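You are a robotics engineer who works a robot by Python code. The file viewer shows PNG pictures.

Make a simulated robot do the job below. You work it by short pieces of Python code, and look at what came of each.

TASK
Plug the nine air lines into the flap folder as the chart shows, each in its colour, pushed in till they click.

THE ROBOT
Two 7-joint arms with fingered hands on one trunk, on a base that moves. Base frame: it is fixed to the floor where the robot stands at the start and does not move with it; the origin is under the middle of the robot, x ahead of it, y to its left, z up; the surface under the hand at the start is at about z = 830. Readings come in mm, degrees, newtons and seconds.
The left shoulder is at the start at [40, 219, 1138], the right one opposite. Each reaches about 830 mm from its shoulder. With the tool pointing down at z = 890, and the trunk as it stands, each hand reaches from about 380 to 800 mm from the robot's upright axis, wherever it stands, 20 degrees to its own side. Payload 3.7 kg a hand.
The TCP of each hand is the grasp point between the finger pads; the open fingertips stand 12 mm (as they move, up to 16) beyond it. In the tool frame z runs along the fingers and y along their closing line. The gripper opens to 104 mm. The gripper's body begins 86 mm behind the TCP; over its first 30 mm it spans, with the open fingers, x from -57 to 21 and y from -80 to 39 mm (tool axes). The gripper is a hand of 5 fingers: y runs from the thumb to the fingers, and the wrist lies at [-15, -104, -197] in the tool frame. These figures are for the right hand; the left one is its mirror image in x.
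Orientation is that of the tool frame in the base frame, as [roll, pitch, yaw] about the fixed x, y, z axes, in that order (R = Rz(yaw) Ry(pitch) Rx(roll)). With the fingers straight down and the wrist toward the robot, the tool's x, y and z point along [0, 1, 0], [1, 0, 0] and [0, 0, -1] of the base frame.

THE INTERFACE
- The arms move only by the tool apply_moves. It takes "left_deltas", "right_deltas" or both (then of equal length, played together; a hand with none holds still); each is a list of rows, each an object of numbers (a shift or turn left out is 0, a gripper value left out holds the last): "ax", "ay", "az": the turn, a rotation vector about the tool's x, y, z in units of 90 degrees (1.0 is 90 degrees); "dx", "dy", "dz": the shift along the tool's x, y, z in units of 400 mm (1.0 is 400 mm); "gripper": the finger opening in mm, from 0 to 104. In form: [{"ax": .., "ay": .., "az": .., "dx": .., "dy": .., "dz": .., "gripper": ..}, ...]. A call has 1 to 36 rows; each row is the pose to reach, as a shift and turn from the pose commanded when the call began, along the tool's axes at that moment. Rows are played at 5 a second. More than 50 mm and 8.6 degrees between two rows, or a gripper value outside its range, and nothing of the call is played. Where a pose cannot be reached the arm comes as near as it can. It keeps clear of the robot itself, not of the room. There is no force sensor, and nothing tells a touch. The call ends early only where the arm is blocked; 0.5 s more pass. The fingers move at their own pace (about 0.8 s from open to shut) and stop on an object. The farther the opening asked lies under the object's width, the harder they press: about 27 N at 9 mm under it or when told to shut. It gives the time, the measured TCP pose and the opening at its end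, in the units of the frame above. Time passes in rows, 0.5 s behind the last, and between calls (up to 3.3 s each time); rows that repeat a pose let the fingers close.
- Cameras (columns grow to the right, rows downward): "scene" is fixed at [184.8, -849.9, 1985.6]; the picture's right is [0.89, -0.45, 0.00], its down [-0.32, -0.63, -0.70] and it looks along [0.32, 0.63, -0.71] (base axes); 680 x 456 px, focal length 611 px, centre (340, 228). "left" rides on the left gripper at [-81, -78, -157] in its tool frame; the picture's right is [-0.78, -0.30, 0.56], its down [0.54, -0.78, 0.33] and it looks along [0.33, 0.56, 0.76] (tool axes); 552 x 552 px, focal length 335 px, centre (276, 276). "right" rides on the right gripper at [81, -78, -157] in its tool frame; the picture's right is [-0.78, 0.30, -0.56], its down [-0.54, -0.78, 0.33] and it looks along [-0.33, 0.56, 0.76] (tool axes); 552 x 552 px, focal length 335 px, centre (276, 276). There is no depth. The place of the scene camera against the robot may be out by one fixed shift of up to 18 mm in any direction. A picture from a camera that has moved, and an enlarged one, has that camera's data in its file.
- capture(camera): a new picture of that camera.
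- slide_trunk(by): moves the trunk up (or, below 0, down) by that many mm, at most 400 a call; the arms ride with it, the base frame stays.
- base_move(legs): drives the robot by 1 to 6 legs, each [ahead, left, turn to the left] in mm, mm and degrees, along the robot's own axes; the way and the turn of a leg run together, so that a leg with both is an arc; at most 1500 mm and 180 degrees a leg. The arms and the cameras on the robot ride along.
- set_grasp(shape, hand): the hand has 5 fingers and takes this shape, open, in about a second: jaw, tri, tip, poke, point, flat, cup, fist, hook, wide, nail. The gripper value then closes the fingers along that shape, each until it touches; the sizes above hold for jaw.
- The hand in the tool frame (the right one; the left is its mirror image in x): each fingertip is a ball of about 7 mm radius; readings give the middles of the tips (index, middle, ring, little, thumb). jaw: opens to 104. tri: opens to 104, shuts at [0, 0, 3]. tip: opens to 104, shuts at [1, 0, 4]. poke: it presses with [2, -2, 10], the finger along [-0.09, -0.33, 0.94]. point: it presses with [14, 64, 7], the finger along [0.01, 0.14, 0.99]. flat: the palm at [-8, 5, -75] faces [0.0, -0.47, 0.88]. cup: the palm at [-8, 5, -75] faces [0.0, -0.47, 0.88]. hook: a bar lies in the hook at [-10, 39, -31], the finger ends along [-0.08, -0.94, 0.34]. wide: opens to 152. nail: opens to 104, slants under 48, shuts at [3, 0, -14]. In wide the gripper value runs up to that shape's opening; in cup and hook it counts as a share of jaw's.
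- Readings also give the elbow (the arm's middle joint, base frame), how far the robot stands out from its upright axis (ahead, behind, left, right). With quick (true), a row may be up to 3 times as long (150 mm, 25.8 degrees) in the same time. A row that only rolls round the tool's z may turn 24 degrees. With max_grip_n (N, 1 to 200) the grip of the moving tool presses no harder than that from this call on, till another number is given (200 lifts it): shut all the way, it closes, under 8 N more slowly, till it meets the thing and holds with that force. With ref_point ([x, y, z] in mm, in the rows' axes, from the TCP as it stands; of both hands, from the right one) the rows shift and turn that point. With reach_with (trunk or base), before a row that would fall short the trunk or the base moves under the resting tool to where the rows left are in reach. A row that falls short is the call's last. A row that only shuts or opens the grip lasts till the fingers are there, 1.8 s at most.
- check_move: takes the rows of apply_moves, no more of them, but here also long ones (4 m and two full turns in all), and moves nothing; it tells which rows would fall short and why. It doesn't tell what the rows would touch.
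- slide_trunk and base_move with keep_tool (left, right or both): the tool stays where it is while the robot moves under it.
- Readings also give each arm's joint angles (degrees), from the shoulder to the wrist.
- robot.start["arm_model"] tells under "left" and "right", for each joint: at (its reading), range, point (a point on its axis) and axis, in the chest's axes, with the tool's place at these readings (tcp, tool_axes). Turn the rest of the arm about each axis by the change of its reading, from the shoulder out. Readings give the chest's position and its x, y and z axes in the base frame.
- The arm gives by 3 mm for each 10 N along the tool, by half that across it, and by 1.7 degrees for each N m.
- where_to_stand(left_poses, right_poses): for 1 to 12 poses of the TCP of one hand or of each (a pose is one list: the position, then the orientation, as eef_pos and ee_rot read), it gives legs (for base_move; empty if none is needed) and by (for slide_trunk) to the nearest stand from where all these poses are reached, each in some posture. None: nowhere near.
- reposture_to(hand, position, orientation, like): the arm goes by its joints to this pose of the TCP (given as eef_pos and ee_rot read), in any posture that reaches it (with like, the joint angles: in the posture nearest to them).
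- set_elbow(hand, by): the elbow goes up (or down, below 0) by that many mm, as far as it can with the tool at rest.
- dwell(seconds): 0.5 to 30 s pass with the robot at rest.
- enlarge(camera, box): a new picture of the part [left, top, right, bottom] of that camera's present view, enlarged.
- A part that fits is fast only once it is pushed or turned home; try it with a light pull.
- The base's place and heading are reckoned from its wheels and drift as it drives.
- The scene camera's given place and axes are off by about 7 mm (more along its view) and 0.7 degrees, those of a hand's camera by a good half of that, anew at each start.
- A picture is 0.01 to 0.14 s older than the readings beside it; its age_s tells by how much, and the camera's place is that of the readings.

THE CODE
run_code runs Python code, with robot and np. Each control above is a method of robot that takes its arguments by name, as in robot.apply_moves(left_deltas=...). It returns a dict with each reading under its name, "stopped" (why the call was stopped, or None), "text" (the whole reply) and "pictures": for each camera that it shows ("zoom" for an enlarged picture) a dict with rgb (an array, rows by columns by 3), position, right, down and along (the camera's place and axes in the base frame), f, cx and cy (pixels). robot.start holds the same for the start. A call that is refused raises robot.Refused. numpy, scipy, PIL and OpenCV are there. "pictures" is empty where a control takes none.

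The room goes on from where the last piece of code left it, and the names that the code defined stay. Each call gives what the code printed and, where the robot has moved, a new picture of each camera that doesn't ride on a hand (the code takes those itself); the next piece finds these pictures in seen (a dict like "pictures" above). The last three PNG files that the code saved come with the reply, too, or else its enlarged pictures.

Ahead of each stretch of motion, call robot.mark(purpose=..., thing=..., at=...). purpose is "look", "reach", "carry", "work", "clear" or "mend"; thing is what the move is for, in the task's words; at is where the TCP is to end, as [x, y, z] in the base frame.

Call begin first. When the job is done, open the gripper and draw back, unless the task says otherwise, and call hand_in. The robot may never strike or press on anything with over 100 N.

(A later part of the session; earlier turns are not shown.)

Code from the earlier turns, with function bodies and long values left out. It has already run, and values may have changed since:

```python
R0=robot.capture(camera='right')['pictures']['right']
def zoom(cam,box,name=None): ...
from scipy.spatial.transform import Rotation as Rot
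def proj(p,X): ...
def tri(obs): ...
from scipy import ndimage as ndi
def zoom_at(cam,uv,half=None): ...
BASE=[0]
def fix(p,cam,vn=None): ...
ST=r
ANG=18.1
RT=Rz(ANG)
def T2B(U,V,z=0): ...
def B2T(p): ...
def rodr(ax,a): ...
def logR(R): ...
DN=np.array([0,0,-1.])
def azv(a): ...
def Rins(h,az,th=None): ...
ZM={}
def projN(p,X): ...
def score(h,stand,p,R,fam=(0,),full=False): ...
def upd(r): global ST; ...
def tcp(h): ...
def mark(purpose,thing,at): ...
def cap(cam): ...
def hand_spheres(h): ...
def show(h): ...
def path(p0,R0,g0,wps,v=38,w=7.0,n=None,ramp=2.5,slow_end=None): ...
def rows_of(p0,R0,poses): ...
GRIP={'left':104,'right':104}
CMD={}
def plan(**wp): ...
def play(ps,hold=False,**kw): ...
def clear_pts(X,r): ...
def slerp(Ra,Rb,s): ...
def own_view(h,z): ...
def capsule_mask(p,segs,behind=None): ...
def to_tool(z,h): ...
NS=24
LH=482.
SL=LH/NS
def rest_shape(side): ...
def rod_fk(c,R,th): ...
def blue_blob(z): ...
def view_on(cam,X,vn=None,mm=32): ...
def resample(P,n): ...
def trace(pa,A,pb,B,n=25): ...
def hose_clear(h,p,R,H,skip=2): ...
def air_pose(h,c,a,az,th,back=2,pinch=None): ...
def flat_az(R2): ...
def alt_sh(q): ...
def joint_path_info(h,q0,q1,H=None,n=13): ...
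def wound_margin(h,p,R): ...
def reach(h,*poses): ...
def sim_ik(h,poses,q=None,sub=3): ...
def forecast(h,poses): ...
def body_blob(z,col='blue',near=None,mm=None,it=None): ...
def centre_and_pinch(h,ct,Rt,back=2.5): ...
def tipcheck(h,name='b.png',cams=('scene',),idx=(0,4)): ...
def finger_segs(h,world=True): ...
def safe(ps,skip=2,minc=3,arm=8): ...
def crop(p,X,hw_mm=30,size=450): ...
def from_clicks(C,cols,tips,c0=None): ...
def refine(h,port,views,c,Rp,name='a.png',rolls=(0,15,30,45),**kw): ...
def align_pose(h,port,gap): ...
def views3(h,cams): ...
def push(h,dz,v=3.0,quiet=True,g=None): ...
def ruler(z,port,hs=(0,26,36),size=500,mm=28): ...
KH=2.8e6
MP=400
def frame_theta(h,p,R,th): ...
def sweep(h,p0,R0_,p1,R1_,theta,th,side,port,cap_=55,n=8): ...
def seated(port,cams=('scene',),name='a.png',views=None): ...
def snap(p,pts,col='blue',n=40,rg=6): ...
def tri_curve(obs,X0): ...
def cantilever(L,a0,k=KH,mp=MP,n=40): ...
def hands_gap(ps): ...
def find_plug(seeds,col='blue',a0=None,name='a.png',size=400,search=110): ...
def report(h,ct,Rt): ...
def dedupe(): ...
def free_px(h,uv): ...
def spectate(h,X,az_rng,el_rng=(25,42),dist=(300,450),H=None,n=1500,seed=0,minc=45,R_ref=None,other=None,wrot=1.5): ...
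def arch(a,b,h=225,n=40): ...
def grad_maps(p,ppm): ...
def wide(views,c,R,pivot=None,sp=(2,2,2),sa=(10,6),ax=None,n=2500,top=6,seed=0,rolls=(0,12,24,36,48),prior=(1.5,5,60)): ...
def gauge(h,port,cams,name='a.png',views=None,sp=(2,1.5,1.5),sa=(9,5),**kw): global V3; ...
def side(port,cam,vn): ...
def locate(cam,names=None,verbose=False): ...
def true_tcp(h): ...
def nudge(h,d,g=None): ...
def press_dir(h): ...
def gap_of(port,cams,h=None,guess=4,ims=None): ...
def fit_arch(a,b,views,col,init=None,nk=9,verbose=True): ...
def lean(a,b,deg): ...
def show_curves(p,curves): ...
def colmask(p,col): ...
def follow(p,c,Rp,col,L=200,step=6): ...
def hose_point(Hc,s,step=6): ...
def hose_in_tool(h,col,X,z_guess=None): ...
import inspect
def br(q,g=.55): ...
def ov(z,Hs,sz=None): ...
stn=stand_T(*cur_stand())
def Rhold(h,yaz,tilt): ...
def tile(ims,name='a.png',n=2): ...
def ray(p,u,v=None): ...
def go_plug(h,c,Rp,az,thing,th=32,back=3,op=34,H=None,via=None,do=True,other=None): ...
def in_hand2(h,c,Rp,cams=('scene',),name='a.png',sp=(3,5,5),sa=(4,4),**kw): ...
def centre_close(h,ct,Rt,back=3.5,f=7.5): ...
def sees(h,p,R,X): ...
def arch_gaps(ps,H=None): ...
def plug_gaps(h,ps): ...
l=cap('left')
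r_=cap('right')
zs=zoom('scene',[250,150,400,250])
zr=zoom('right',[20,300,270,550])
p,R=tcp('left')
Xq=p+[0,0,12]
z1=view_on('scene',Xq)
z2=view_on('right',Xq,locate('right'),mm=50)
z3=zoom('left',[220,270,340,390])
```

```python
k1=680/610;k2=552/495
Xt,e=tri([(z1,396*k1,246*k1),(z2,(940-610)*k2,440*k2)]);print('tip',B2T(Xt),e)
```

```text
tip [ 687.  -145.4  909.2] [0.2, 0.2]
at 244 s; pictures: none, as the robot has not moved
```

```python
sf=fix(dict(zoom('scene',[250,150,400,250]),base=BASE[0]),'scene');vn=locate('right');rf=fix(dict(zoom('right',[0,290,260,550]),base=BASE[0]),'right',vn)
tile([br(sf,.7),br(rf,.7)],'a.png',2);print(KH,MP,NS,SL,LH);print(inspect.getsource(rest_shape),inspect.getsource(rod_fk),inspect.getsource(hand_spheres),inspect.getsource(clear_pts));print(hand_spheres('left'))
```

```text
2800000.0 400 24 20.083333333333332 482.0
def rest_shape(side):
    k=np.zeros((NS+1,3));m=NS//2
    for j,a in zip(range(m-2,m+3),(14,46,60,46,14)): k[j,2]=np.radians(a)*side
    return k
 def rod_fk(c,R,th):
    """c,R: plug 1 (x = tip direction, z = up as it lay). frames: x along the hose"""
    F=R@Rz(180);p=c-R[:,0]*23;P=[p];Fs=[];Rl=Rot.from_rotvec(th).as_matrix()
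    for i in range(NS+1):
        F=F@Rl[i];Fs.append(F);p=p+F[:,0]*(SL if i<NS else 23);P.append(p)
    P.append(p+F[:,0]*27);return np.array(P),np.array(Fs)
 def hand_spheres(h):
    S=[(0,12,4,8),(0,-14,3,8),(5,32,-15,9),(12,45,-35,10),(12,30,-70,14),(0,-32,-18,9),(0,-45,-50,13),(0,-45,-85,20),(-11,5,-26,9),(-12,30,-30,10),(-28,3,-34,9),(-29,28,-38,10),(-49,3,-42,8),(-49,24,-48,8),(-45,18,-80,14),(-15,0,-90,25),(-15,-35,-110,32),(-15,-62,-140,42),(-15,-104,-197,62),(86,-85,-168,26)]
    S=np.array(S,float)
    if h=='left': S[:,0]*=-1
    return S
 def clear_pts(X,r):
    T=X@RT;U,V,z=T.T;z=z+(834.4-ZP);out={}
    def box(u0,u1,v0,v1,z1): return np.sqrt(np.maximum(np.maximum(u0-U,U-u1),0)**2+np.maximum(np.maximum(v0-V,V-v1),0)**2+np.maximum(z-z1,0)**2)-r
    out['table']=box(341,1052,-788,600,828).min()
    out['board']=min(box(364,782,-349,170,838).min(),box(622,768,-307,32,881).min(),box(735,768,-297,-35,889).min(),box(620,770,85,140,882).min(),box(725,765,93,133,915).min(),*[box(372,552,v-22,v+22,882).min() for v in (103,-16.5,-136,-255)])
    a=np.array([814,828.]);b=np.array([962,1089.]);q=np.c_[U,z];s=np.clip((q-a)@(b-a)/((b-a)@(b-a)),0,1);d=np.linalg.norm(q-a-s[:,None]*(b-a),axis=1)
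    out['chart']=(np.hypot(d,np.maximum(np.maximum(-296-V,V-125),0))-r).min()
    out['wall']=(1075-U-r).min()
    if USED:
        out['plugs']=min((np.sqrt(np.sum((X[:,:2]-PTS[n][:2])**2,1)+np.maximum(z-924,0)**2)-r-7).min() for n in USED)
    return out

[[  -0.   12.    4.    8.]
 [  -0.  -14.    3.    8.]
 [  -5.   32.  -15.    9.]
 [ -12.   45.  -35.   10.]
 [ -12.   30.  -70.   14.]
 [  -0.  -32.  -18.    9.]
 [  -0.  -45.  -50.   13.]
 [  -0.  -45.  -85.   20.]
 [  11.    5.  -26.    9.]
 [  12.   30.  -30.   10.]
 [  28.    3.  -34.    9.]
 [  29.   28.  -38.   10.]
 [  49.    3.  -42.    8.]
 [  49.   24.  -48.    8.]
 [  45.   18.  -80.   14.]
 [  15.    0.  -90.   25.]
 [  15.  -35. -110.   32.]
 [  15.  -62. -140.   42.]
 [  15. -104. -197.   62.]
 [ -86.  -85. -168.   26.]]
at 250 s; pictures: a.png
```

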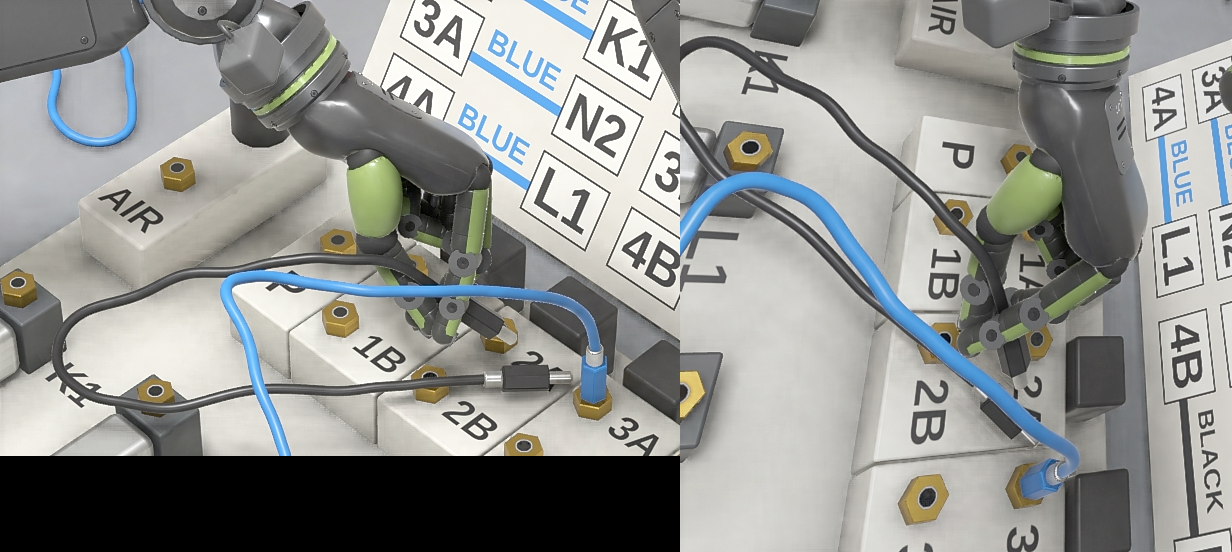

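```python
A_=np.array([(420,278),(385,260),(330,258),(270,267),(190,273),(150,290),(90,308),(62,340)],float);B_=np.array([(322,300),(312,272),(290,240),(250,200),(215,165),(175,135),(150,102),(100,72),(40,42),(10,50)],float)
Hq=trace(sf,A_,rf,B_,12);p,R=tcp('left');print((Hq@RT).round());print(((Hq-p)@R).round());print('tip tool',R.T@(Xt-p))
```

```text
[[ 651. -109.  956.]
 [ 638. -100.  971.]
 [ 624.  -88.  974.]
 [ 609.  -76.  976.]
 [ 597.  -63.  971.]
 [ 582.  -51.  971.]
 [ 567.  -41.  972.]
 [ 556.  -25.  964.]
 [ 543.  -13.  955.]
 [ 528.   -3.  951.]
 [ 513.    6.  945.]
 [ 497.    8.  935.]]
[[ -13.   -6.  -28.]
 [ -21.  -23.  -41.]
 [ -22.  -41.  -45.]
 [ -23.  -59.  -47.]
 [ -17.  -78.  -45.]
 [ -18.  -96.  -45.]
 [ -18. -114.  -46.]
 [ -10. -133.  -43.]
 [  -4. -151.  -35.]
 [  -4. -169.  -32.]
 [  -3. -186.  -26.]
 [  -5. -200.  -14.]]
tip tool [ 3.1 42.9 17.8]
at 250 s; pictures: none, as the robot has not moved
```

```python
def Rshake(h,az,th):  # hose/plug upright, fingers toward az, th from straight down
    return Rins(h,az+ANG,th)
for ya,tl in ((-20,60),(-20,75),(-40,60),(0,60),(-40,75)):
    print(ya,tl,[int(score('left',stn,T2B(*P),Rhold('left',ya,tl))) for P in ((620,-60,1330),(640,-60,1280),(680,-60,1300),(640,-20,1300))])
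for az in (50,70,90,110):
    print(az,[[int(score('right',stn,T2B(*P),Rshake('right',az,th))) for P in ((560,-45,1200),(600,-50,1170),(560,-150,1200))] for th in (60,75,90)])
```

```text
-20 60 [24, 22, 32, 26]
-20 75 [18, 18, 28, 22]
-40 60 [36, 35, 45, 40]
0 60 [19, 17, 27, 19]
-40 75 [30, 31, 41, 36]
50 [[-7, 0, 4], [-6, 0, -1], [-9, 0, 4]]
70 [[21, 25, 17], [17, 25, 10], [13, 20, 6]]
90 [[33, 37, 20], [27, 32, 14], [24, 30, 11]]
110 [[41, 46, 30], [37, 43, 27], [34, 42, 24]]
at 250 s; pictures: none, as the robot has not moved
```

```python
pl,Rl=tcp('left');pr_,Rr_=tcp('right');PLh=T2B(640,-65,1310);RLh=Rhold('left',-35,62);RRs=Rshake('right',100,75)
ps=plan(left=[(pl+T2B(-4,12,0)+[0,0,70],Rl,0,22),(T2B(635,-50,1130),slerp(Rl,RLh,.35),0,26),(PLh,RLh,0,26)],right=[(T2B(600,-215,1215),slerp(Rr_,RRs,.4),30,22),(T2B(585,-205,1210),slerp(Rr_,RRs,.8),40,22),(T2B(575,-160,1205),RRs,40,18)])
ok=safe(ps);print(hands_gap(ps),arch_gaps(ps))
if ok and hands_gap(ps)>30:
    mark('mend','black air line 2B-K2',PLh);play(ps);print(ST['left_fingertips'])
    tile([br(cap('left'),.8),br(cap('right'),.8)],'a.png',2)
```

```text
left 19 rows {'table': 114, 'board': 61, 'chart': 141, 'wall': 345, 'plugs': 52} arm 135 q [ 86.  56. -50. 110.  71. -29.  25.] elbow [ 296.  244. 1140.] margin 33 max j2 58
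right 19 rows {'table': 339, 'board': 288, 'chart': 328, 'wall': 394, 'plugs': 257} arm 198 q [ 74.  38. -49. 121.  62. -52. 109.] elbow [ 479. -613. 1080.] margin 22 max j2 44
92 {'l:3A': (26, 3)}
left t 256.0 tcp [ 639.9  -66.8 1309.5] gap 0.0 q [ 86.  55. -50. 110.  72. -30.  25.] elbow [ 297.2  243.4 1143. ] chest z 1141.5
   err [-0.1 -1.8 -0.5] [ 0.3  0.1 -0.5]
right t 256.0 tcp [ 573.5 -159.1 1205. ] gap 38.8 q [ 75.  38. -50. 122.  61. -51. 110.] elbow [ 480.1 -617.4 1084.7] chest z 1141.5
   err [-1.5  0.9  0. ] [-0.3  0.1 -0.3]
[[-9.9, 5.5, 4.9], [10.5, -6.3, -1.5], [25.2, -4.4, -66.1], [37.0, -5.0, -70.9], [-0.9, 0.5, -0.3]]
at 257 s; pictures: scene, a.png
```

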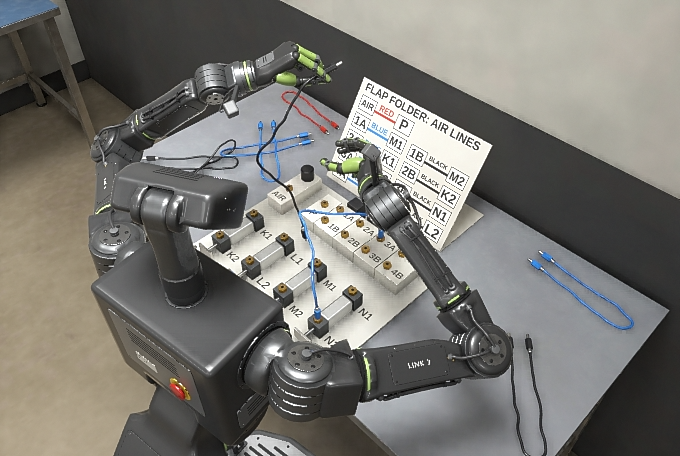

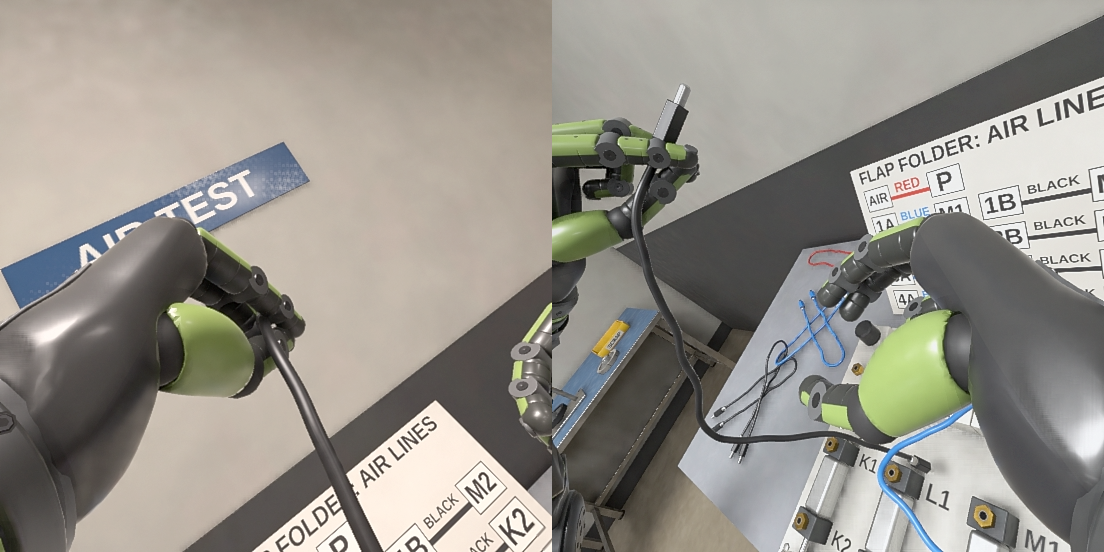

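```python
sf=fix(dict(zoom('scene',[180,50,420,260]),base=BASE[0]),'scene');vn=locate('right');rf=fix(cap('right'),'right',vn);lf=fix(cap('left'),'left')
tile([br(sf,.7),br(rf,.7)],'a.png',2)
```

```text
at 263 s; pictures: a.png
```

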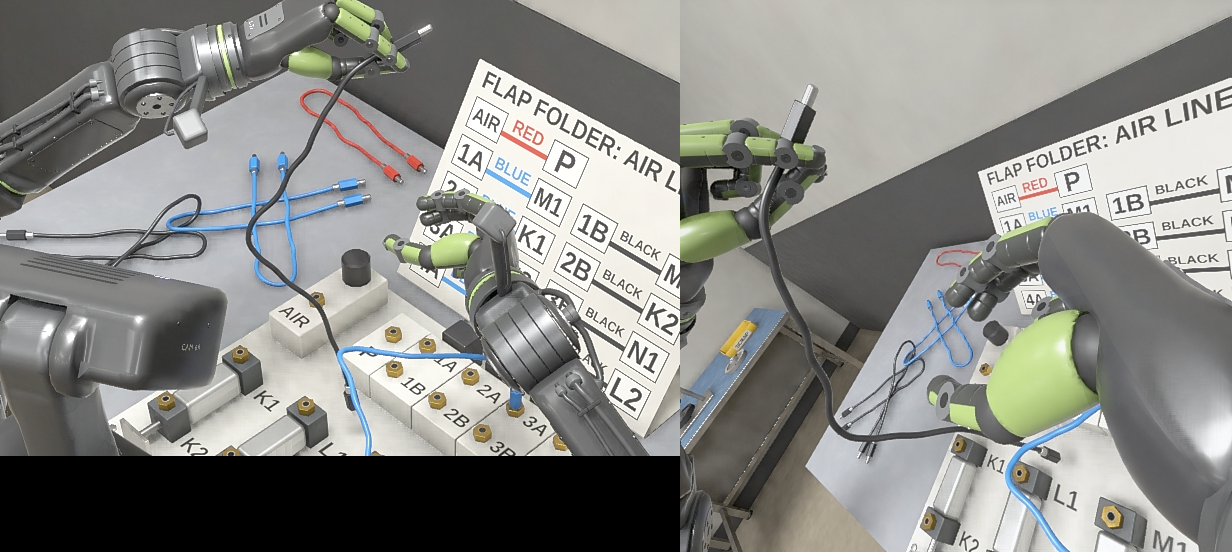

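```python
A_=np.array([(378,56),(352,73),(333,96),(317,130),(298,163),(280,193),(256,214),(249,232),(256,255),(285,278),(315,310),(331,342),(346,375),(348,392)],float)
B_=np.array([(98,168),(87,195),(86,230),(96,272),(113,305),(130,338),(147,378),(152,415),(163,433),(190,439),(235,433),(290,430),(330,440),(357,448)],float)
Hq=trace(sf,A_,rf,B_,25);s_=np.r_[0,np.cumsum(np.linalg.norm(np.diff(Hq,axis=0),axis=1))];print(np.c_[(Hq@RT).round(),s_.round()])
print('Btip',B2T(tri([(sf,429,28),(rf,132,86)])[0]),'A',B2T(tri([(sf,350,402),(rf,371,455)])[0]))
```

```text
[[ 623.  -64. 1324.    0.]
 [ 608.  -61. 1319.   16.]
 [ 597.  -54. 1310.   33.]
 [ 585.  -50. 1299.   49.]
 [ 575.  -48. 1287.   65.]
 [ 566.  -46. 1273.   81.]
 [ 559.  -42. 1257.  100.]
 [ 552.  -36. 1240.  119.]
 [ 544.  -31. 1224.  137.]
 [ 535.  -26. 1208.  156.]
 [ 526.  -20. 1193.  175.]
 [ 516.  -10. 1178.  195.]
 [ 505.   -4. 1165.  213.]
 [ 497.   -5. 1149.  231.]
 [ 500.   -7. 1128.  253.]
 [ 508.  -13. 1110.  273.]
 [ 519.  -19. 1093.  295.]
 [ 528.  -26. 1075.  316.]
 [ 539.  -30. 1053.  341.]
 [ 549.  -34. 1031.  366.]
 [ 554.  -39. 1008.  389.]
 [ 559.  -45.  985.  414.]
 [ 564.  -49.  960.  439.]
 [ 568.  -55.  936.  464.]
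 [ 575.  -49.  900.  502.]]
Btip [ 671.7  -84.3 1341.8] A [572.7 -54.5 888. ]
at 263 s; pictures: none, as the robot has not moved
```

```python
def on_curve(H,s):
    ss=np.r_[0,np.cumsum(np.linalg.norm(np.diff(H,axis=0),axis=1))];f=lambda q:np.array([np.interp(q,ss,H[:,k]) for k in range(3)]);t=f(s+12)-f(s-12);return f(s),t/np.linalg.norm(t)
Hq2=tri_curve([(sf,snap(sf,A_,'black',60,4)),(rf,snap(rf,B_,'black',60,6))],Hq[3:13]);print((Hq2@RT).round(1))
Xh,th_=on_curve(Hq2,78);print(B2T(Xh),B2T(th_).round(2))
def hose_pose(h,X,xdir,zdir,th=90,zin=2.6):
    """tool pose pinching a hose at X; xdir = hose direction on the index side; zdir = rough finger direction"""
    a=-xdir;t=zdir-a*(a@zdir);t/=np.linalg.norm(t);th=np.radians(th);z=a*np.cos(th)+t*np.sin(th);x=-a*np.sin(th)+t*np.cos(th)
    if h=='left': x=-x
    R=np.c_[x,np.cross(z,x),z];return X-R[:,2]*zin,R
for az in (95,110,125):
  for th in (70,80,90):
    p,R=hose_pose('right',Xh,-th_,azv(az+ANG),th);print(az,th,int(score('right',stn,p,R)),hands_gap({'right':[(p,R)]}),int(score('right',stn,p+T2B(-110,110,0)+[0,0,60],R)),int(score('right',stn,p+T2B(-60,60,0)+[0,0,170],R)))
```

```text
[[ 584.9  -52.1 1297.9]
 [ 574.4  -49.8 1287. ]
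 [ 565.6  -46.2 1273.3]
 [ 557.2  -42.4 1257.3]
 [ 549.9  -38.5 1240.2]
 [ 543.3  -30.  1224.6]
 [ 532.3  -24.2 1204.5]
 [ 520.9  -26.3 1197.6]
 [ 511.4  -13.1 1178.1]
 [ 502.4   -6.5 1165.5]]
[ 546.9  -34.7 1233.2] [-0.4  0.4 -0.8]
95 70 23 49 -3 5
95 80 24 49 -11 9
95 90 23 49 -22 15
110 70 32 44 11 16
110 80 30 48 4 20
110 90 30 47 -6 29
125 70 36 38 17 29
125 80 38 43 11 26
125 90 42 46 3 31
at 263 s; pictures: none, as the robot has not moved
```

```python
p,R=hose_pose('right',Xh,-th_,azv(115+ANG),85)
ps=plan(right=[(p-R[:,2]*45,R,36,28),(p,R,32,14)]);ok=safe(ps);print(hands_gap(ps),[hose_clear('right',a,b,resample(Hq,100),0) for a,b,_ in ps['right']])
if ok: mark('mend','black air line 2B-K2',p);play(ps)
```

```text
right 12 rows {'table': 251, 'board': 197, 'chart': 333, 'wall': 440, 'plugs': 168} arm 75 q [ 52.   7. -45. 110.  39. -31. 128.] elbow [ 460. -457.  958.] margin 23 max j2 37
47 [(111, 0), (104, 0), (91, 0), (78, 0), (65, 0), (52, 0), (40, 0), (28, 0), (16, 0), (3, 0), (0, 0), (-1, 0)]
right t 265.5 tcp [ 549.3  -38.2 1232.3] gap 32.6 q [ 52.   7. -44. 111.  40. -32. 128.] elbow [ 461.4 -458.   957.4] chest z 1138.7
   err [ 1.6 -1.4  0.3] [-0.3 -0.2 -0.1]
at 266 s; pictures: scene
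```

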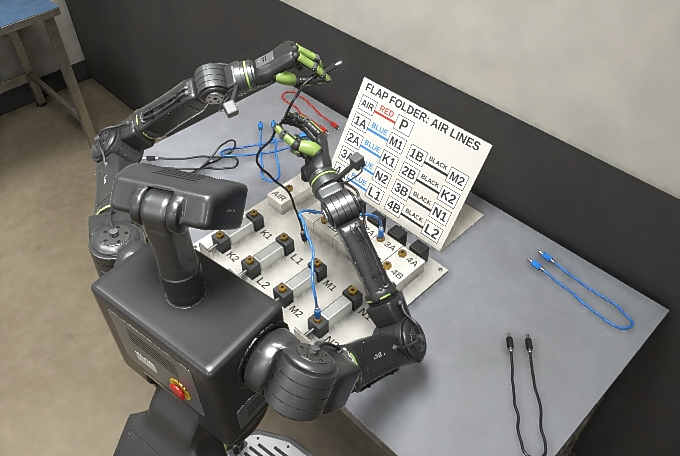

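```python
def hose_at(h,col,cams=('scene',),x=22,xs=None,rng=16,dir0=None,name='a.png',X0=None):
    """straight piece of hose through the open fingers, in the tool frame; returns point at x=0 and direction"""
    p,R=tcp(h);sg=1 if h=='right' else -1;X0=np.array([0,0,2.6]) if X0 is None else X0;zo=own_view(h,zoom_at(h,proj(own_view(h,R0),X0),80));vs=[zo]+[to_tool(view_on(c,p,None,mm=45),h) for c in cams];D=[]
    for z in vs:
        z['mask']=capsule_mask(z,finger_segs(h,False),X0);ppm=z['f']/((X0-z['position'])@z['along']);im=np.asarray(z['rgb']).astype(np.float32)
        g={'black':-im.max(2),'blue':im[...,2]-im[...,0],'red':im[...,0]-im[...,1]}[col];D.append((ndi.gaussian_filter(g,.35*ppm),ppm))
    s=np.arange(-24,30,2.)*sg
    def ev(x):
        P=X0+np.c_[s,x[0]+x[2]*s,x[1]+x[3]*s];sc=[]
        for z,(g,ppm) in zip(vs,D):
            uv=projN(z,P);t=np.gradient(uv,axis=0);n=np.c_[t[:,1],-t[:,0]];n/=np.linalg.norm(n,axis=1)[:,None];k=(z['f']/((P-z['position'])@z['along']))[:,None]
            f=lambda r:ndi.map_coordinates(g,((uv+n*r*k)[:,::-1]-.5).T,order=1,mode='nearest');m=lambda r:ndi.map_coordinates(z['mask'].astype(np.uint8),((uv+n*r*k)[:,::-1]-.5).T,order=0,cval=1)==0
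            sc.append((np.tanh((f(2.4)-f(4.2))/25)*m(3.3)+np.tanh((f(-2.4)-f(-4.2))/25)*m(-3.3)).sum())
        return sc
    g=np.random.default_rng(0);d0=np.zeros(2) if dir0 is None else np.array(dir0[1:])/dir0[0];C=np.c_[g.uniform(-rng,rng,(1500,2)),d0+g.normal(size=(1500,2))*.15];S=np.array([sum(ev(c)) for c in C])
    from scipy.optimize import minimize
    fs=sorted([minimize(lambda q:-sum(ev(q*[1,1,.05,.05])),C[i]/[1,1,.05,.05],method='Nelder-Mead',options=dict(maxfev=150,initial_simplex=C[i]/[1,1,.05,.05]+np.r_[np.zeros((1,4)),np.eye(4)])) for i in np.argsort(-S)[:5]],key=lambda r:r.fun);x=fs[0].x*[1,1,.05,.05]
    P=X0+np.c_[s,x[0]+x[2]*s,x[1]+x[3]*s];print('hose at y,z',(X0[1:]+x[:2]).round(1),'slopes',x[2:].round(2),'score',np.round(ev(x)))
    tile([ov(z,[P]) for z in vs],name,len(vs));return X0+[0,x[0],x[1]],np.array([1,x[2],x[3]])
xt,dt=hose_at('right','black',('scene','left'))
```

```text
hose at y,z [-2.2  5.3] slopes [ 0.2 -0.1] score [48. 21.  9.]
at 266 s; pictures: a.png
```

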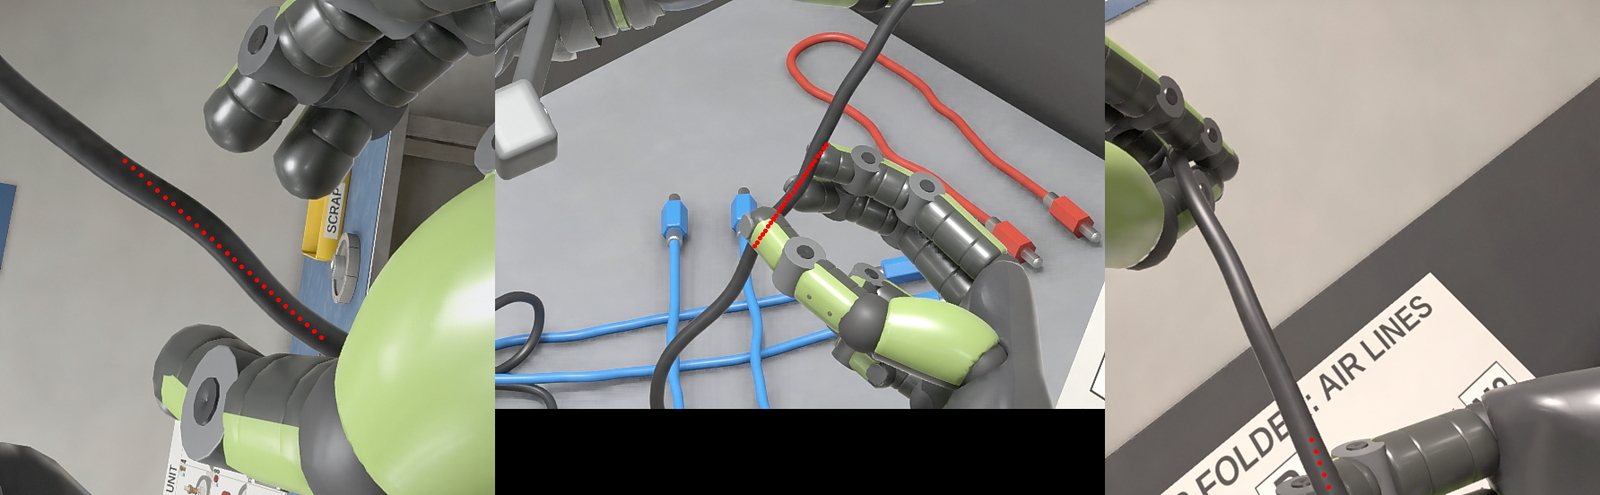

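```python
def pinch_hose(h,xt,zin=2.2,f=6):
    p,R=tcp(h);q=p+R@np.array([0,xt[1],xt[2]-zin]);upd(robot.apply_moves(**{h+'_deltas':rows_of(p,R,[(q,R,GRIP[h]),(q,R,0)])},max_grip_n=f));GRIP[h]=0;CMD.pop(h,None);show(h);T=ST[h+'_fingertips'];print(T[0],T[1],T[4])
pinch_hose('right',xt)
p,R=tcp('right');zo=own_view('right',zoom_at('right',proj(own_view('right',R0),np.array([5,0,3.])),60));z1=view_on('scene',p)
tile([br(zo,.6),br(z1,.6)],'a.png',2)
```

```text
right t 268.1 tcp [ 545.1  -34.9 1232.8] gap 0.0 q [ 52.   7. -44. 111.  39. -33. 128.] elbow [ 463.6 -458.6  954.9] chest z 1138.7
[10.3, 3.7, 4.7] [-7.9, 3.8, 4.6] [0.2, -13.7, 4.2]
at 269 s; pictures: scene, a.png
```

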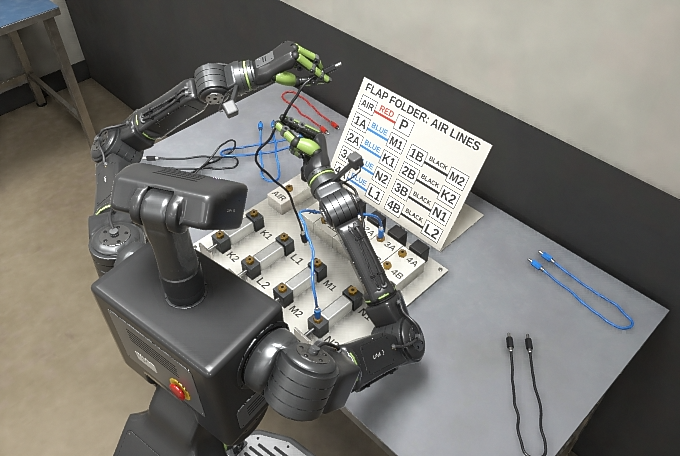

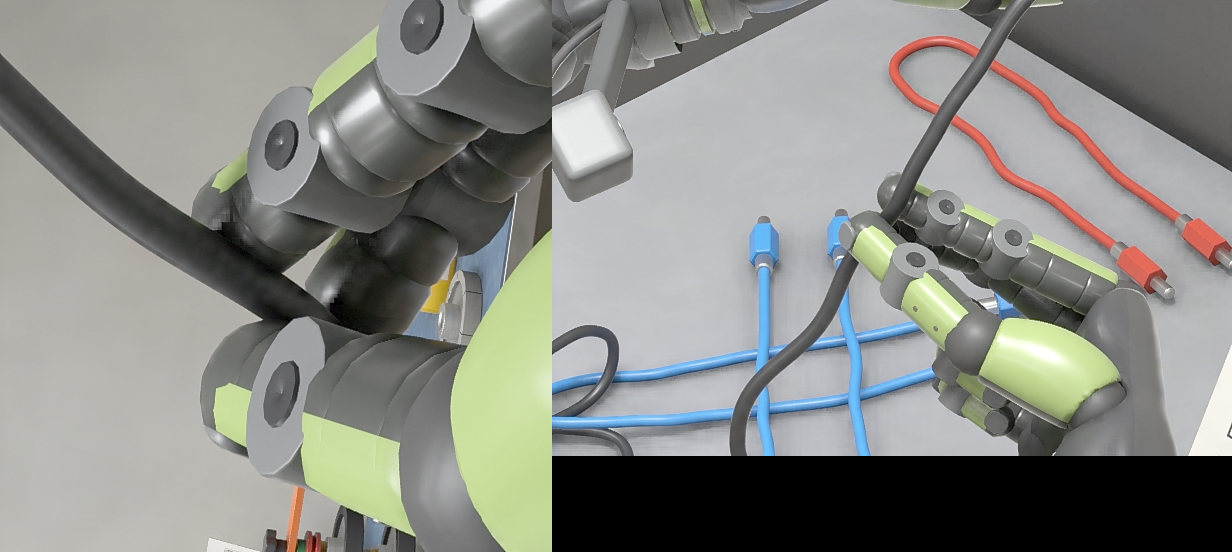

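```python
p,R=tcp('left');q1=p-R[:,1]*12;q2=q1-R[:,2]*55+R[:,1]*6
ps={'left':[(p-R[:,1]*6,R,14),(q1,R,28),(q1-R[:,2]*4,R,30)]+path(q1-R[:,2]*4,R,30,[(q2,R,34)],v=14)}
ok=safe(ps);print(hands_gap(ps))
if ok and hands_gap(ps)>12:
    mark('mend','caught plug of the black line',q2);play(ps,max_grip_n=7.5);print(ST['left_fingertips'],ST['right_fingertips'])
    tile([br(cap('left'),.8),br(cap('right'),.8)],'a.png',2)
```

```text
left 9 rows {'table': 418, 'board': 364, 'chart': 395, 'wall': 427, 'plugs': 386} arm 239 q [ 88.  63. -47. 113.  84. -31.  19.] elbow [ 257.  261. 1148.] margin 30 max j2 63
36
left t 275.0 tcp [ 598.2  -36.1 1327.3] gap 30.5 q [ 88.  63. -47. 114.  82. -32.  20.] elbow [ 259.6  262.1 1147.2] chest z 1138.7
   err [ 1.2  0.3 -3.8] [-0.1  0.1  0. ]
[[-10.1, 21.0, 4.3], [9.2, 22.5, 4.1], [25.4, -6.8, -55.6], [35.9, -7.8, -62.5], [-0.1, -25.2, 3.1]] [[10.3, 3.7, 4.7], [-9.2, 3.4, 4.6], [-26.2, -4.3, -64.8], [-36.4, -6.5, -70.7], [0.8, -12.5, 4.4]]
at 276 s; pictures: scene, a.png
```

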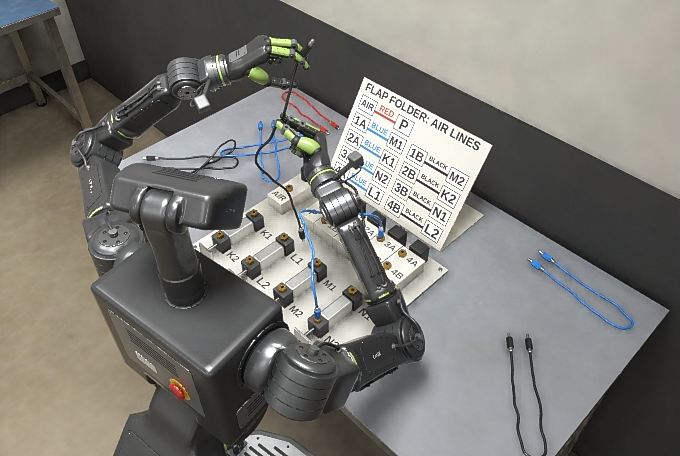

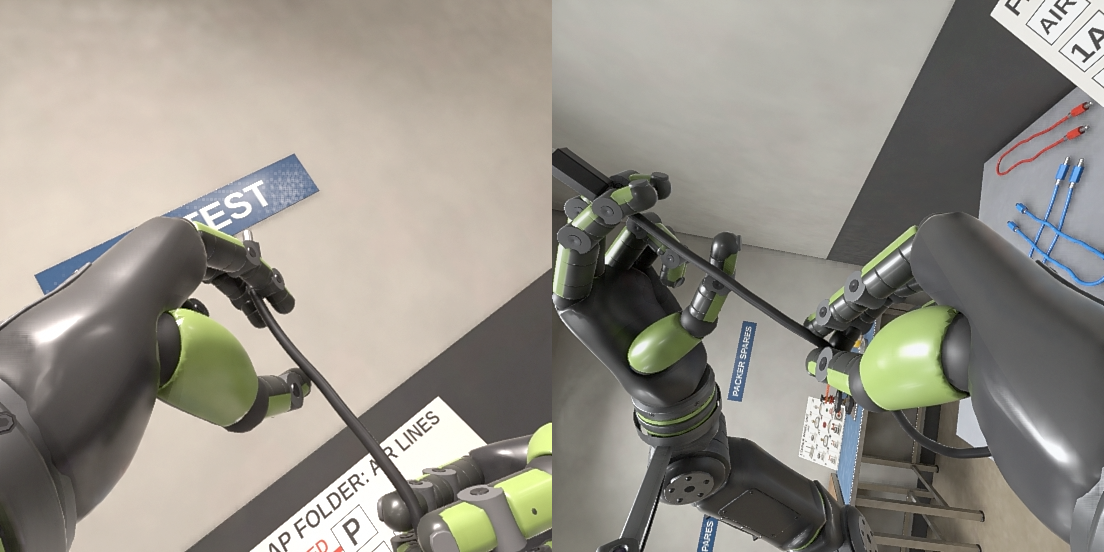

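```python
pr_,Rr_=tcp('right');pl,Rl=tcp('left');print(B2T(Rr_.T).round(2) if 0 else [B2T(Rr_[:,k]).round(2) for k in range(3)],[B2T(Rl[:,k]).round(2) for k in range(3)])
def segpts(segs): return np.array([np.r_[a+(b-a)*s,r] for a,b,r in segs for s in np.linspace(0,1,5)])
SR=hand_spheres('right');SRw=np.c_[SR[:,:3]@Rr_.T+pr_,SR[:,3]];SRw=np.vstack([SRw,segpts(finger_segs('right'))])
SLo=np.vstack([hand_spheres('left')[7:],[(0,-60,2,8),(0,-64,-15,9),(0,-64,-32,10),(0,-58,-55,13),(0,59,3,8),(-8,62,-25,9)]])
pin=pr_+Rr_@np.array([0,-4,4.]);print('collar dist now',np.linalg.norm(pl+Rl@np.array([0,30,-20.])-pin))
g=np.random.default_rng(0);best=[]
for i in range(4000):
    q=pl+g.normal(size=3)*40;R=Rot.from_rotvec(g.normal(size=3)*.25).as_matrix()@Rl;col=q+R@np.array([0,60,-22.]);d=np.linalg.norm(col-pin)
    if not 95<d<122: continue
    Xs=SLo[:,:3]@R.T+q;gap=(np.linalg.norm(Xs[:,None]-SRw[None,:,:3],axis=2)-SLo[:,3,None]-SRw[None,:,3]).min();u=Rr_.T@(col-pin)/d
    best.append((min(gap,25)-.04*np.linalg.norm(q-pl)-.1*np.degrees(np.linalg.norm(logR(R@Rl.T)))-10*max(0,u[2]),gap,d,u,q,R))
best.sort(key=lambda a:-a[0])
for b in best[:6]: print(round(b[1]),round(b[2]),b[3].round(2),B2T(b[4]).round(),np.degrees(logR(Rl.T@b[5])).round(),int(score('left',stn,b[4],b[5])))
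```

```text
[array([ 0.3, -0.3,  0.9]), array([ 0.9,  0.4, -0.2]), array([-0.3,  0.8,  0.4])] [array([0.6, 0.8, 0. ]), array([ 0.4, -0.3,  0.9]), array([ 0.7, -0.5, -0.5])]
collar dist now 136.17664515345407
31 121 [ 0.9  0.3 -0.1] [ 622.  -40. 1268.] [ 6. -8. 25.] 46
28 95 [0.8 0.6 0. ] [ 610.  -27. 1231.] [  3. -12.   6.] 36
33 115 [1.  0.2 0.1] [ 592.  -21. 1283.] [13.  7. 21.] 33
32 116 [0.9 0.4 0.1] [ 635.  -33. 1262.] [-15.   1.  14.] 34
38 109 [1.  0.2 0. ] [ 624.  -33. 1272.] [-12.   8.  29.] 34
28 114 [0.9 0.3 0.1] [ 631.  -43. 1268.] [-19.  -4.  19.] 38
at 276 s; pictures: none, as the robot has not moved
```

```python
q,R=best[0][4],best[0][5]
ps=plan(left=[(q,R,80)],v=16);ok=safe(ps);print(hands_gap(ps))
if ok and hands_gap(ps)>12:
    mark('mend','caught plug of the black line',q);play(ps);upd(robot.set_grasp(shape='tip',hand='left'));GRIP['left']=104;print(ST['left_fingertips'],ST['right_fingertips'])
    tile([br(cap('left'),.8),br(cap('right'),.8)],'a.png',2)
```

```text
left 7 rows {'table': 424, 'board': 370, 'chart': 385, 'wall': 430, 'plugs': 378} arm 209 q [ 77.  53. -38.  97. 120. -48. -41.] elbow [ 304.  237. 1111.] margin 31 max j2 63
25
left t 281.4 tcp [ 621.9  -40.5 1272.9] gap 83.0 q [ 79.  53. -39.  98. 120. -48. -40.] elbow [ 304.9  239.5 1116.2] chest z 1139.2
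   err [-0.2 -0.8  4.7] [ 0.1 -0.1  0.1]
[[-1.5, 57.3, 2.2], [9.0, -3.6, -42.2], [25.4, -6.8, -55.6], [35.9, -7.8, -62.5], [-0.1, -58.8, 2.2]] [[9.7, 1.9, 3.9], [-9.2, 3.4, 4.6], [-26.2, -4.3, -64.8], [-36.4, -6.5, -70.7], [0.8, -12.5, 4.4]]
at 283 s; pictures: scene, a.png
```

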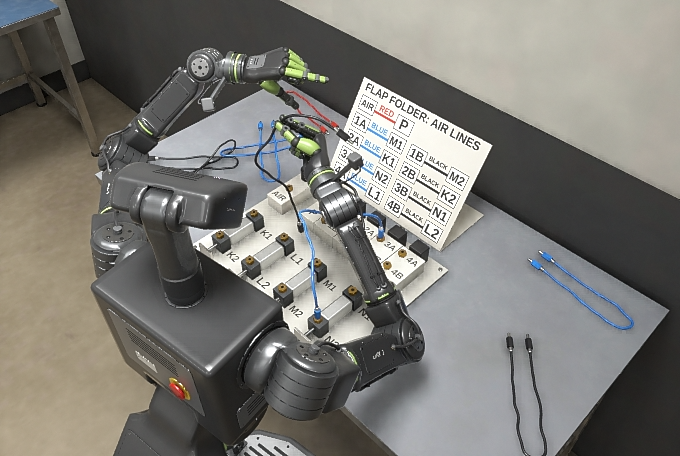

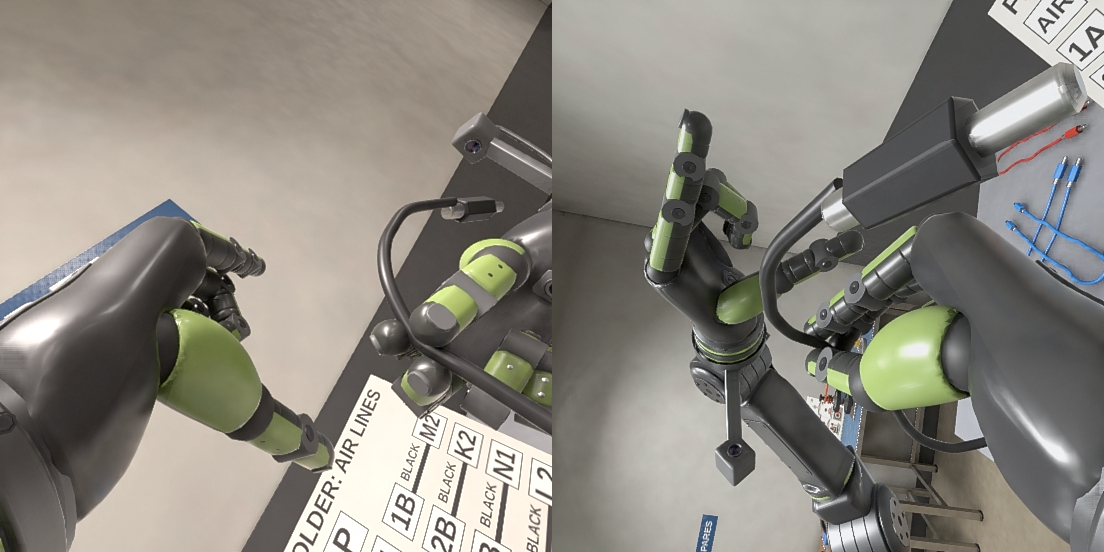

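```python
z1=zoom('left',[410,150,540,280]);z2=cap('right');z3=zoom('scene',[270,85,390,165])
tile([br(z1,.7),br(z2,.7),br(z3,.7)],'a.png',3);print(ST['right_fingertips'])
```

```text
[[9.7, 1.9, 3.9], [-9.2, 3.4, 4.6], [-26.2, -4.3, -64.8], [-36.4, -6.5, -70.7], [0.8, -12.5, 4.4]]
at 285 s; pictures: a.png
```

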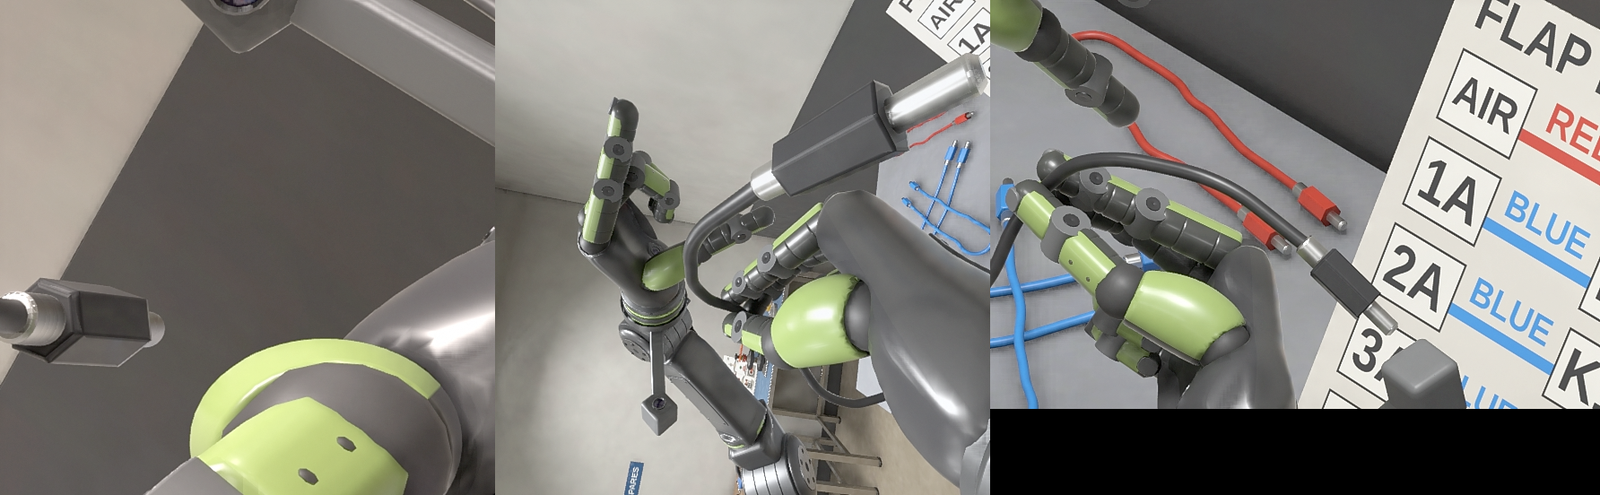

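```python
def Rside(h,az,pitch,sup):
    """handshake toward az, fingers pitched down by 'pitch', index side turned toward the finger side by 'sup'"""
    R=Rshake(h,az,90-pitch);return R@rodr(np.array([0,0,1.]),np.radians(sup)*(1 if h=='right' else -1))
print([B2T(Rside('right',110,0,60)[:,k]).round(2) for k in range(3)]);print(ZM['right'].keys(),[j['range'] for j in robot.start['arm_model']['right']['joints']] if 'joints' in robot.start['arm_model']['right'] else robot.start['arm_model']['right'].keys())
for az in (90,105,120):
  for pt in (-15,0,15):
    print(az,pt,[[int(score('right',stn,T2B(*P),Rside('right',az,pt,su))) for P in ((530,10,1330),(500,20,1200),(560,-20,1150))] for su in (30,45,60,75)])
```

```text
[array([0.8, 0.3, 0.5]), array([ 0.5,  0.2, -0.9]), array([-0.3,  0.9, -0. ])]
dict_keys(['S', 'E', 'W', 'A', 'wt', 'R', 'g', 'dg']) dict_keys(['at', 'range', 'point', 'axis', 'slides', 'tcp', 'tool_axes'])
90 -15 [[20, 26, 28], [16, 28, 29], [7, 31, 32], [-2, 35, 23]]
90 0 [[8, 14, 20], [4, 14, 14], [0, 11, 8], [2, 5, 3]]
90 15 [[16, 6, 21], [13, 0, 14], [11, -5, 6], [4, -4, 2]]
105 -15 [[18, 32, 35], [16, 34, 30], [30, 12, 27], [25, 27, 36]]
105 0 [[25, 18, 33], [29, 16, 32], [33, 12, 30], [24, 20, 31]]
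105 15 [[31, 24, 36], [22, 18, 31], [12, 18, 30], [0, 18, 30]]
120 -15 [[35, 35, 39], [34, 36, 43], [30, 36, 39], [20, 33, 36]]
120 0 [[36, 37, 43], [31, 36, 42], [21, 34, 38], [7, 26, 34]]
120 15 [[29, 34, 41], [17, 30, 38], [1, 21, 35], [-19, 10, 27]]
at 285 s; pictures: none, as the robot has not moved
```

```python
PH=T2B(530,5,1330);RH=Rside('right',118,-3,55);pr_,Rr_=tcp('right');pl,Rl=tcp('left')
Ax=T2B(510,5,1005);pL,RL=air_pose('left',Ax,DN,-115,32,3);pre=pL-azv(-115+ANG)*115+[0,0,20]
ps=plan(left=[(T2B(640,60,1255),slerp(Rl,RL,.2),70,26),(T2B(625,135,1160),slerp(Rl,RL,.6),50,30),(pre,RL,34,26)],right=[(pr_+[0,0,6],Rr_,0,2),(pr_+(PH-pr_)*[.3,.3,.55],slerp(Rr_,RH,.45),0,12),(PH,RH,0,12)])
ok=safe(ps);print(hands_gap(ps),arch_gaps(ps),[hose_clear('left',a,b,resample(Hq[8:],60)+(c-pr_),0)[0] for (a,b,_),(c,_,_) in zip(ps['left'],ps['right'])])
if ok and hands_gap(ps)>20:
    mark('mend','black air line 2B-K2',pre);upd(robot.set_grasp(shape='tri',hand='left'));play(ps);print(ST['right_fingertips'])
    tile([br(cap('left'),.8),br(cap('right'),.8)],'a.png',2)
```

```text
left 17 rows {'table': 211, 'board': 161, 'chart': 282, 'wall': 393, 'plugs': 321} arm 214 q [ 73.  68. -57.  84. 120. -77.  -7.] elbow [ 232.  269. 1111.] margin 34 max j2 68
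right 17 rows {'table': 271, 'board': 217, 'chart': 362, 'wall': 418, 'plugs': 182} arm 76 q [ 94.  -3. -39.  73.  90. -77. 130.] elbow [ 508. -395. 1178.] margin 19 max j2 7
33 {} [63, 73, 90, 104, 118, 128, 136, 147, 160, 165, 160, 151, 143, 130, 113, 102, 98]
left t 290.4 tcp [ 558.3  111.3 1029.7] gap 31.4 q [ 73.  68. -57.  86. 120. -77.  -6.] elbow [ 224.6  270.1 1110.3] chest z 1137.8
   err [-1.   0.6 -0.9] [-0.3 -0.1  0.2]
right t 290.4 tcp [ 529.6    4.7 1330.5] gap 0.0 q [ 96.  -1. -43.  74.  94. -75. 130.] elbow [ 508.3 -408.1 1184.5] chest z 1137.8
   err [-0.4 -0.3  0.5] [ 0.1 -0.2  0.3]
[[10.1, 1.8, 5.1], [-8.5, 3.6, 4.9], [-26.2, -4.3, -64.8], [-36.4, -6.5, -70.7], [0.6, -12.2, 3.4]]
at 291 s; pictures: scene, a.png
```

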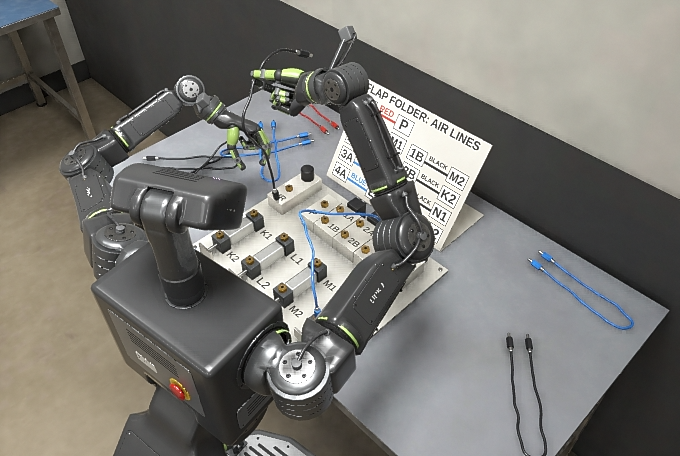

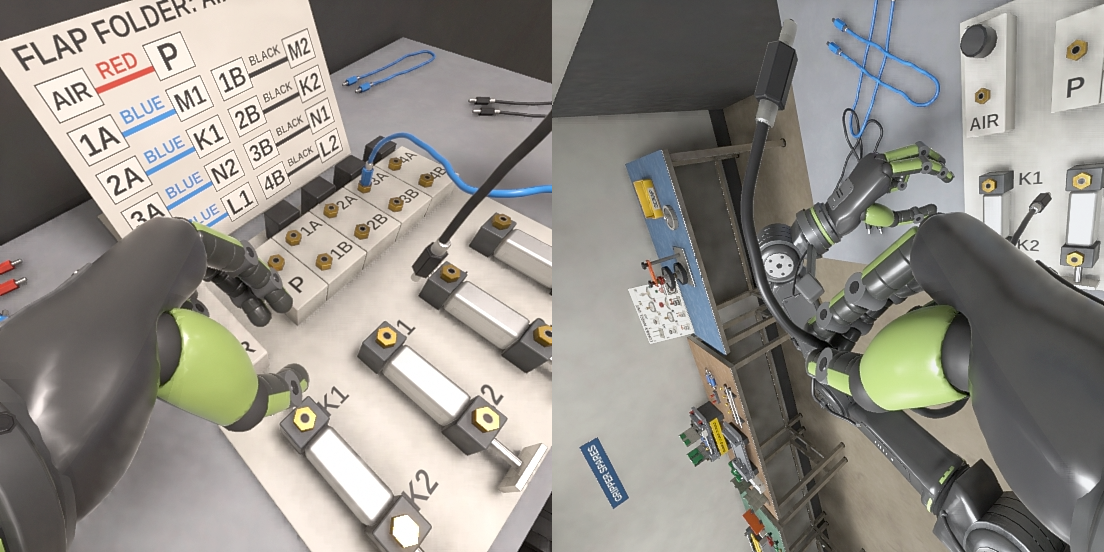

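```python
cA,RA=find_plug({'left':(428,260),'scene':(276,198),'right':(487,203)},'black',search=60)
```

```text
blob [ 533.3   -8.5 1011.3] [1.0, 2.7, 2.2] plug [ 532.    -7.5 1017.5] axis [0.12, 0.01, -0.99] score [84. 95. 93.] flats [-151, -91, -31, 29, 89, 149]
at 295 s; pictures: a.png
```

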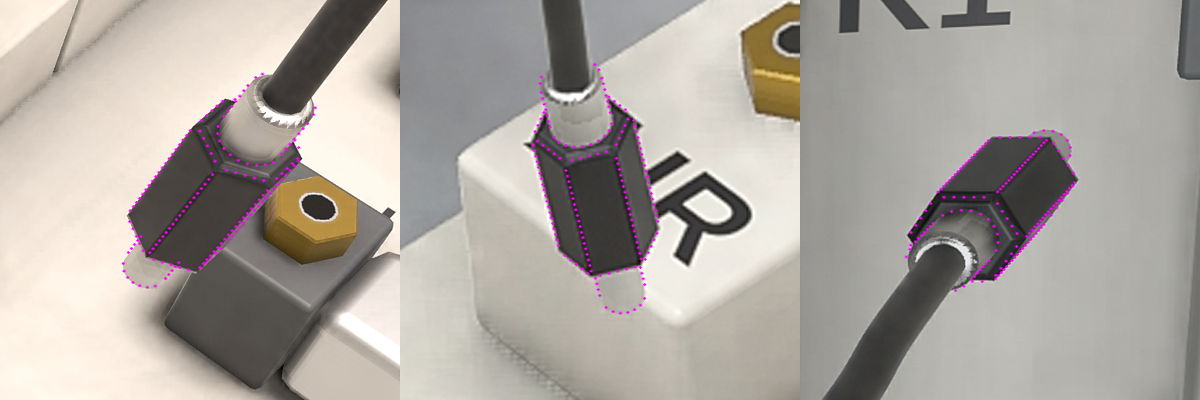

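```python
sf=fix(dict(zoom('scene',[180,30,420,220]),base=BASE[0]),'scene');tile([br(sf,.7)],'a.png',1)
pr_,Rr_=tcp('right');print(proj(sf,pr_),proj(sf,cA))
```

```text
[241.9 114.4] [282.6 398. ]
at 295 s; pictures: a.png
```

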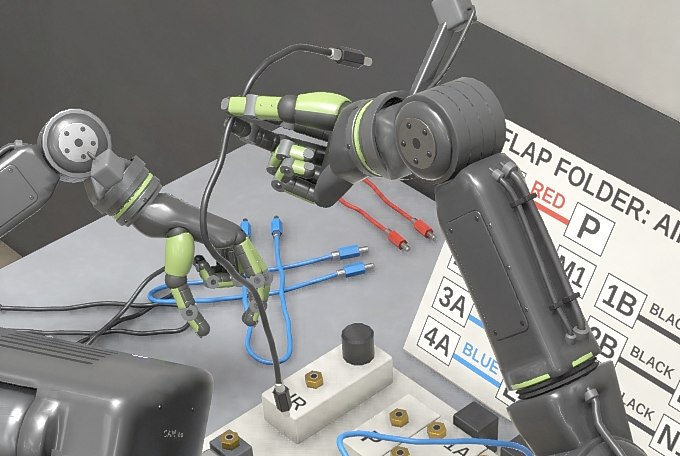

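```python
p,R,ps=go_plug('left',cA,RA,-121,'lower plug of the black line 2B-K2',th=34)
```

```text
left 9 rows {'table': 205, 'board': 151, 'chart': 281, 'wall': 452, 'plugs': 240} arm 229 q [ 70.  68. -58. 107. 116. -62.   3.] elbow [ 228.  270. 1102.] margin 36 max j2 68
hands 111 {'3A': 70}
left t 297.7 tcp [ 533.2   -8.5 1023.2] gap 35.3 q [ 71.  68. -59. 108. 115. -61.   4.] elbow [ 225.6  270.5 1104.3] chest z 1137.6
   err [ 1.  -2.5  0. ] [ 0.1 -0.1  0.1]
at 298 s; pictures: scene
```

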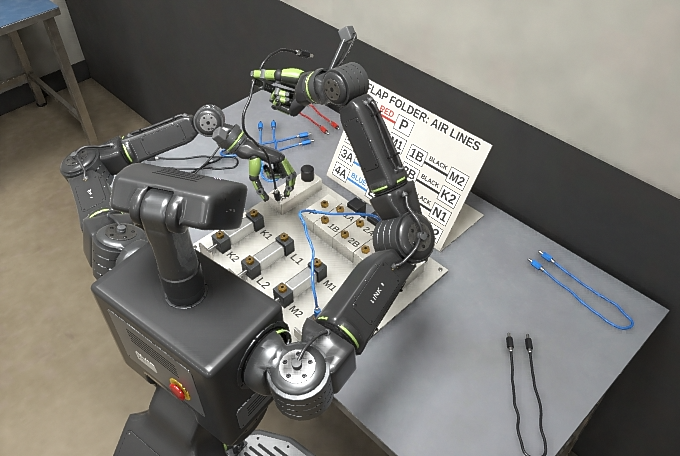

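```python
ct,Rt=in_hand2('left',cA,RA,cams=('scene',))
```

```text
in hand [3.3 1.6 4.4] theta 34.2 ay 0.7 | pinch is back 3.0 off-axis -2.0 side 1.6 score [92. 96.] off [[-0.0, 0.0, -0.0], [0.1, -0.7, -0.1]]
    {'index': [-6.5, 10.1, 22.4], 'middle': [2.8, -5.4, 22.5], 'thumb': [-3.3, 2.2, -26.8]}
at 298 s; pictures: a.png
```

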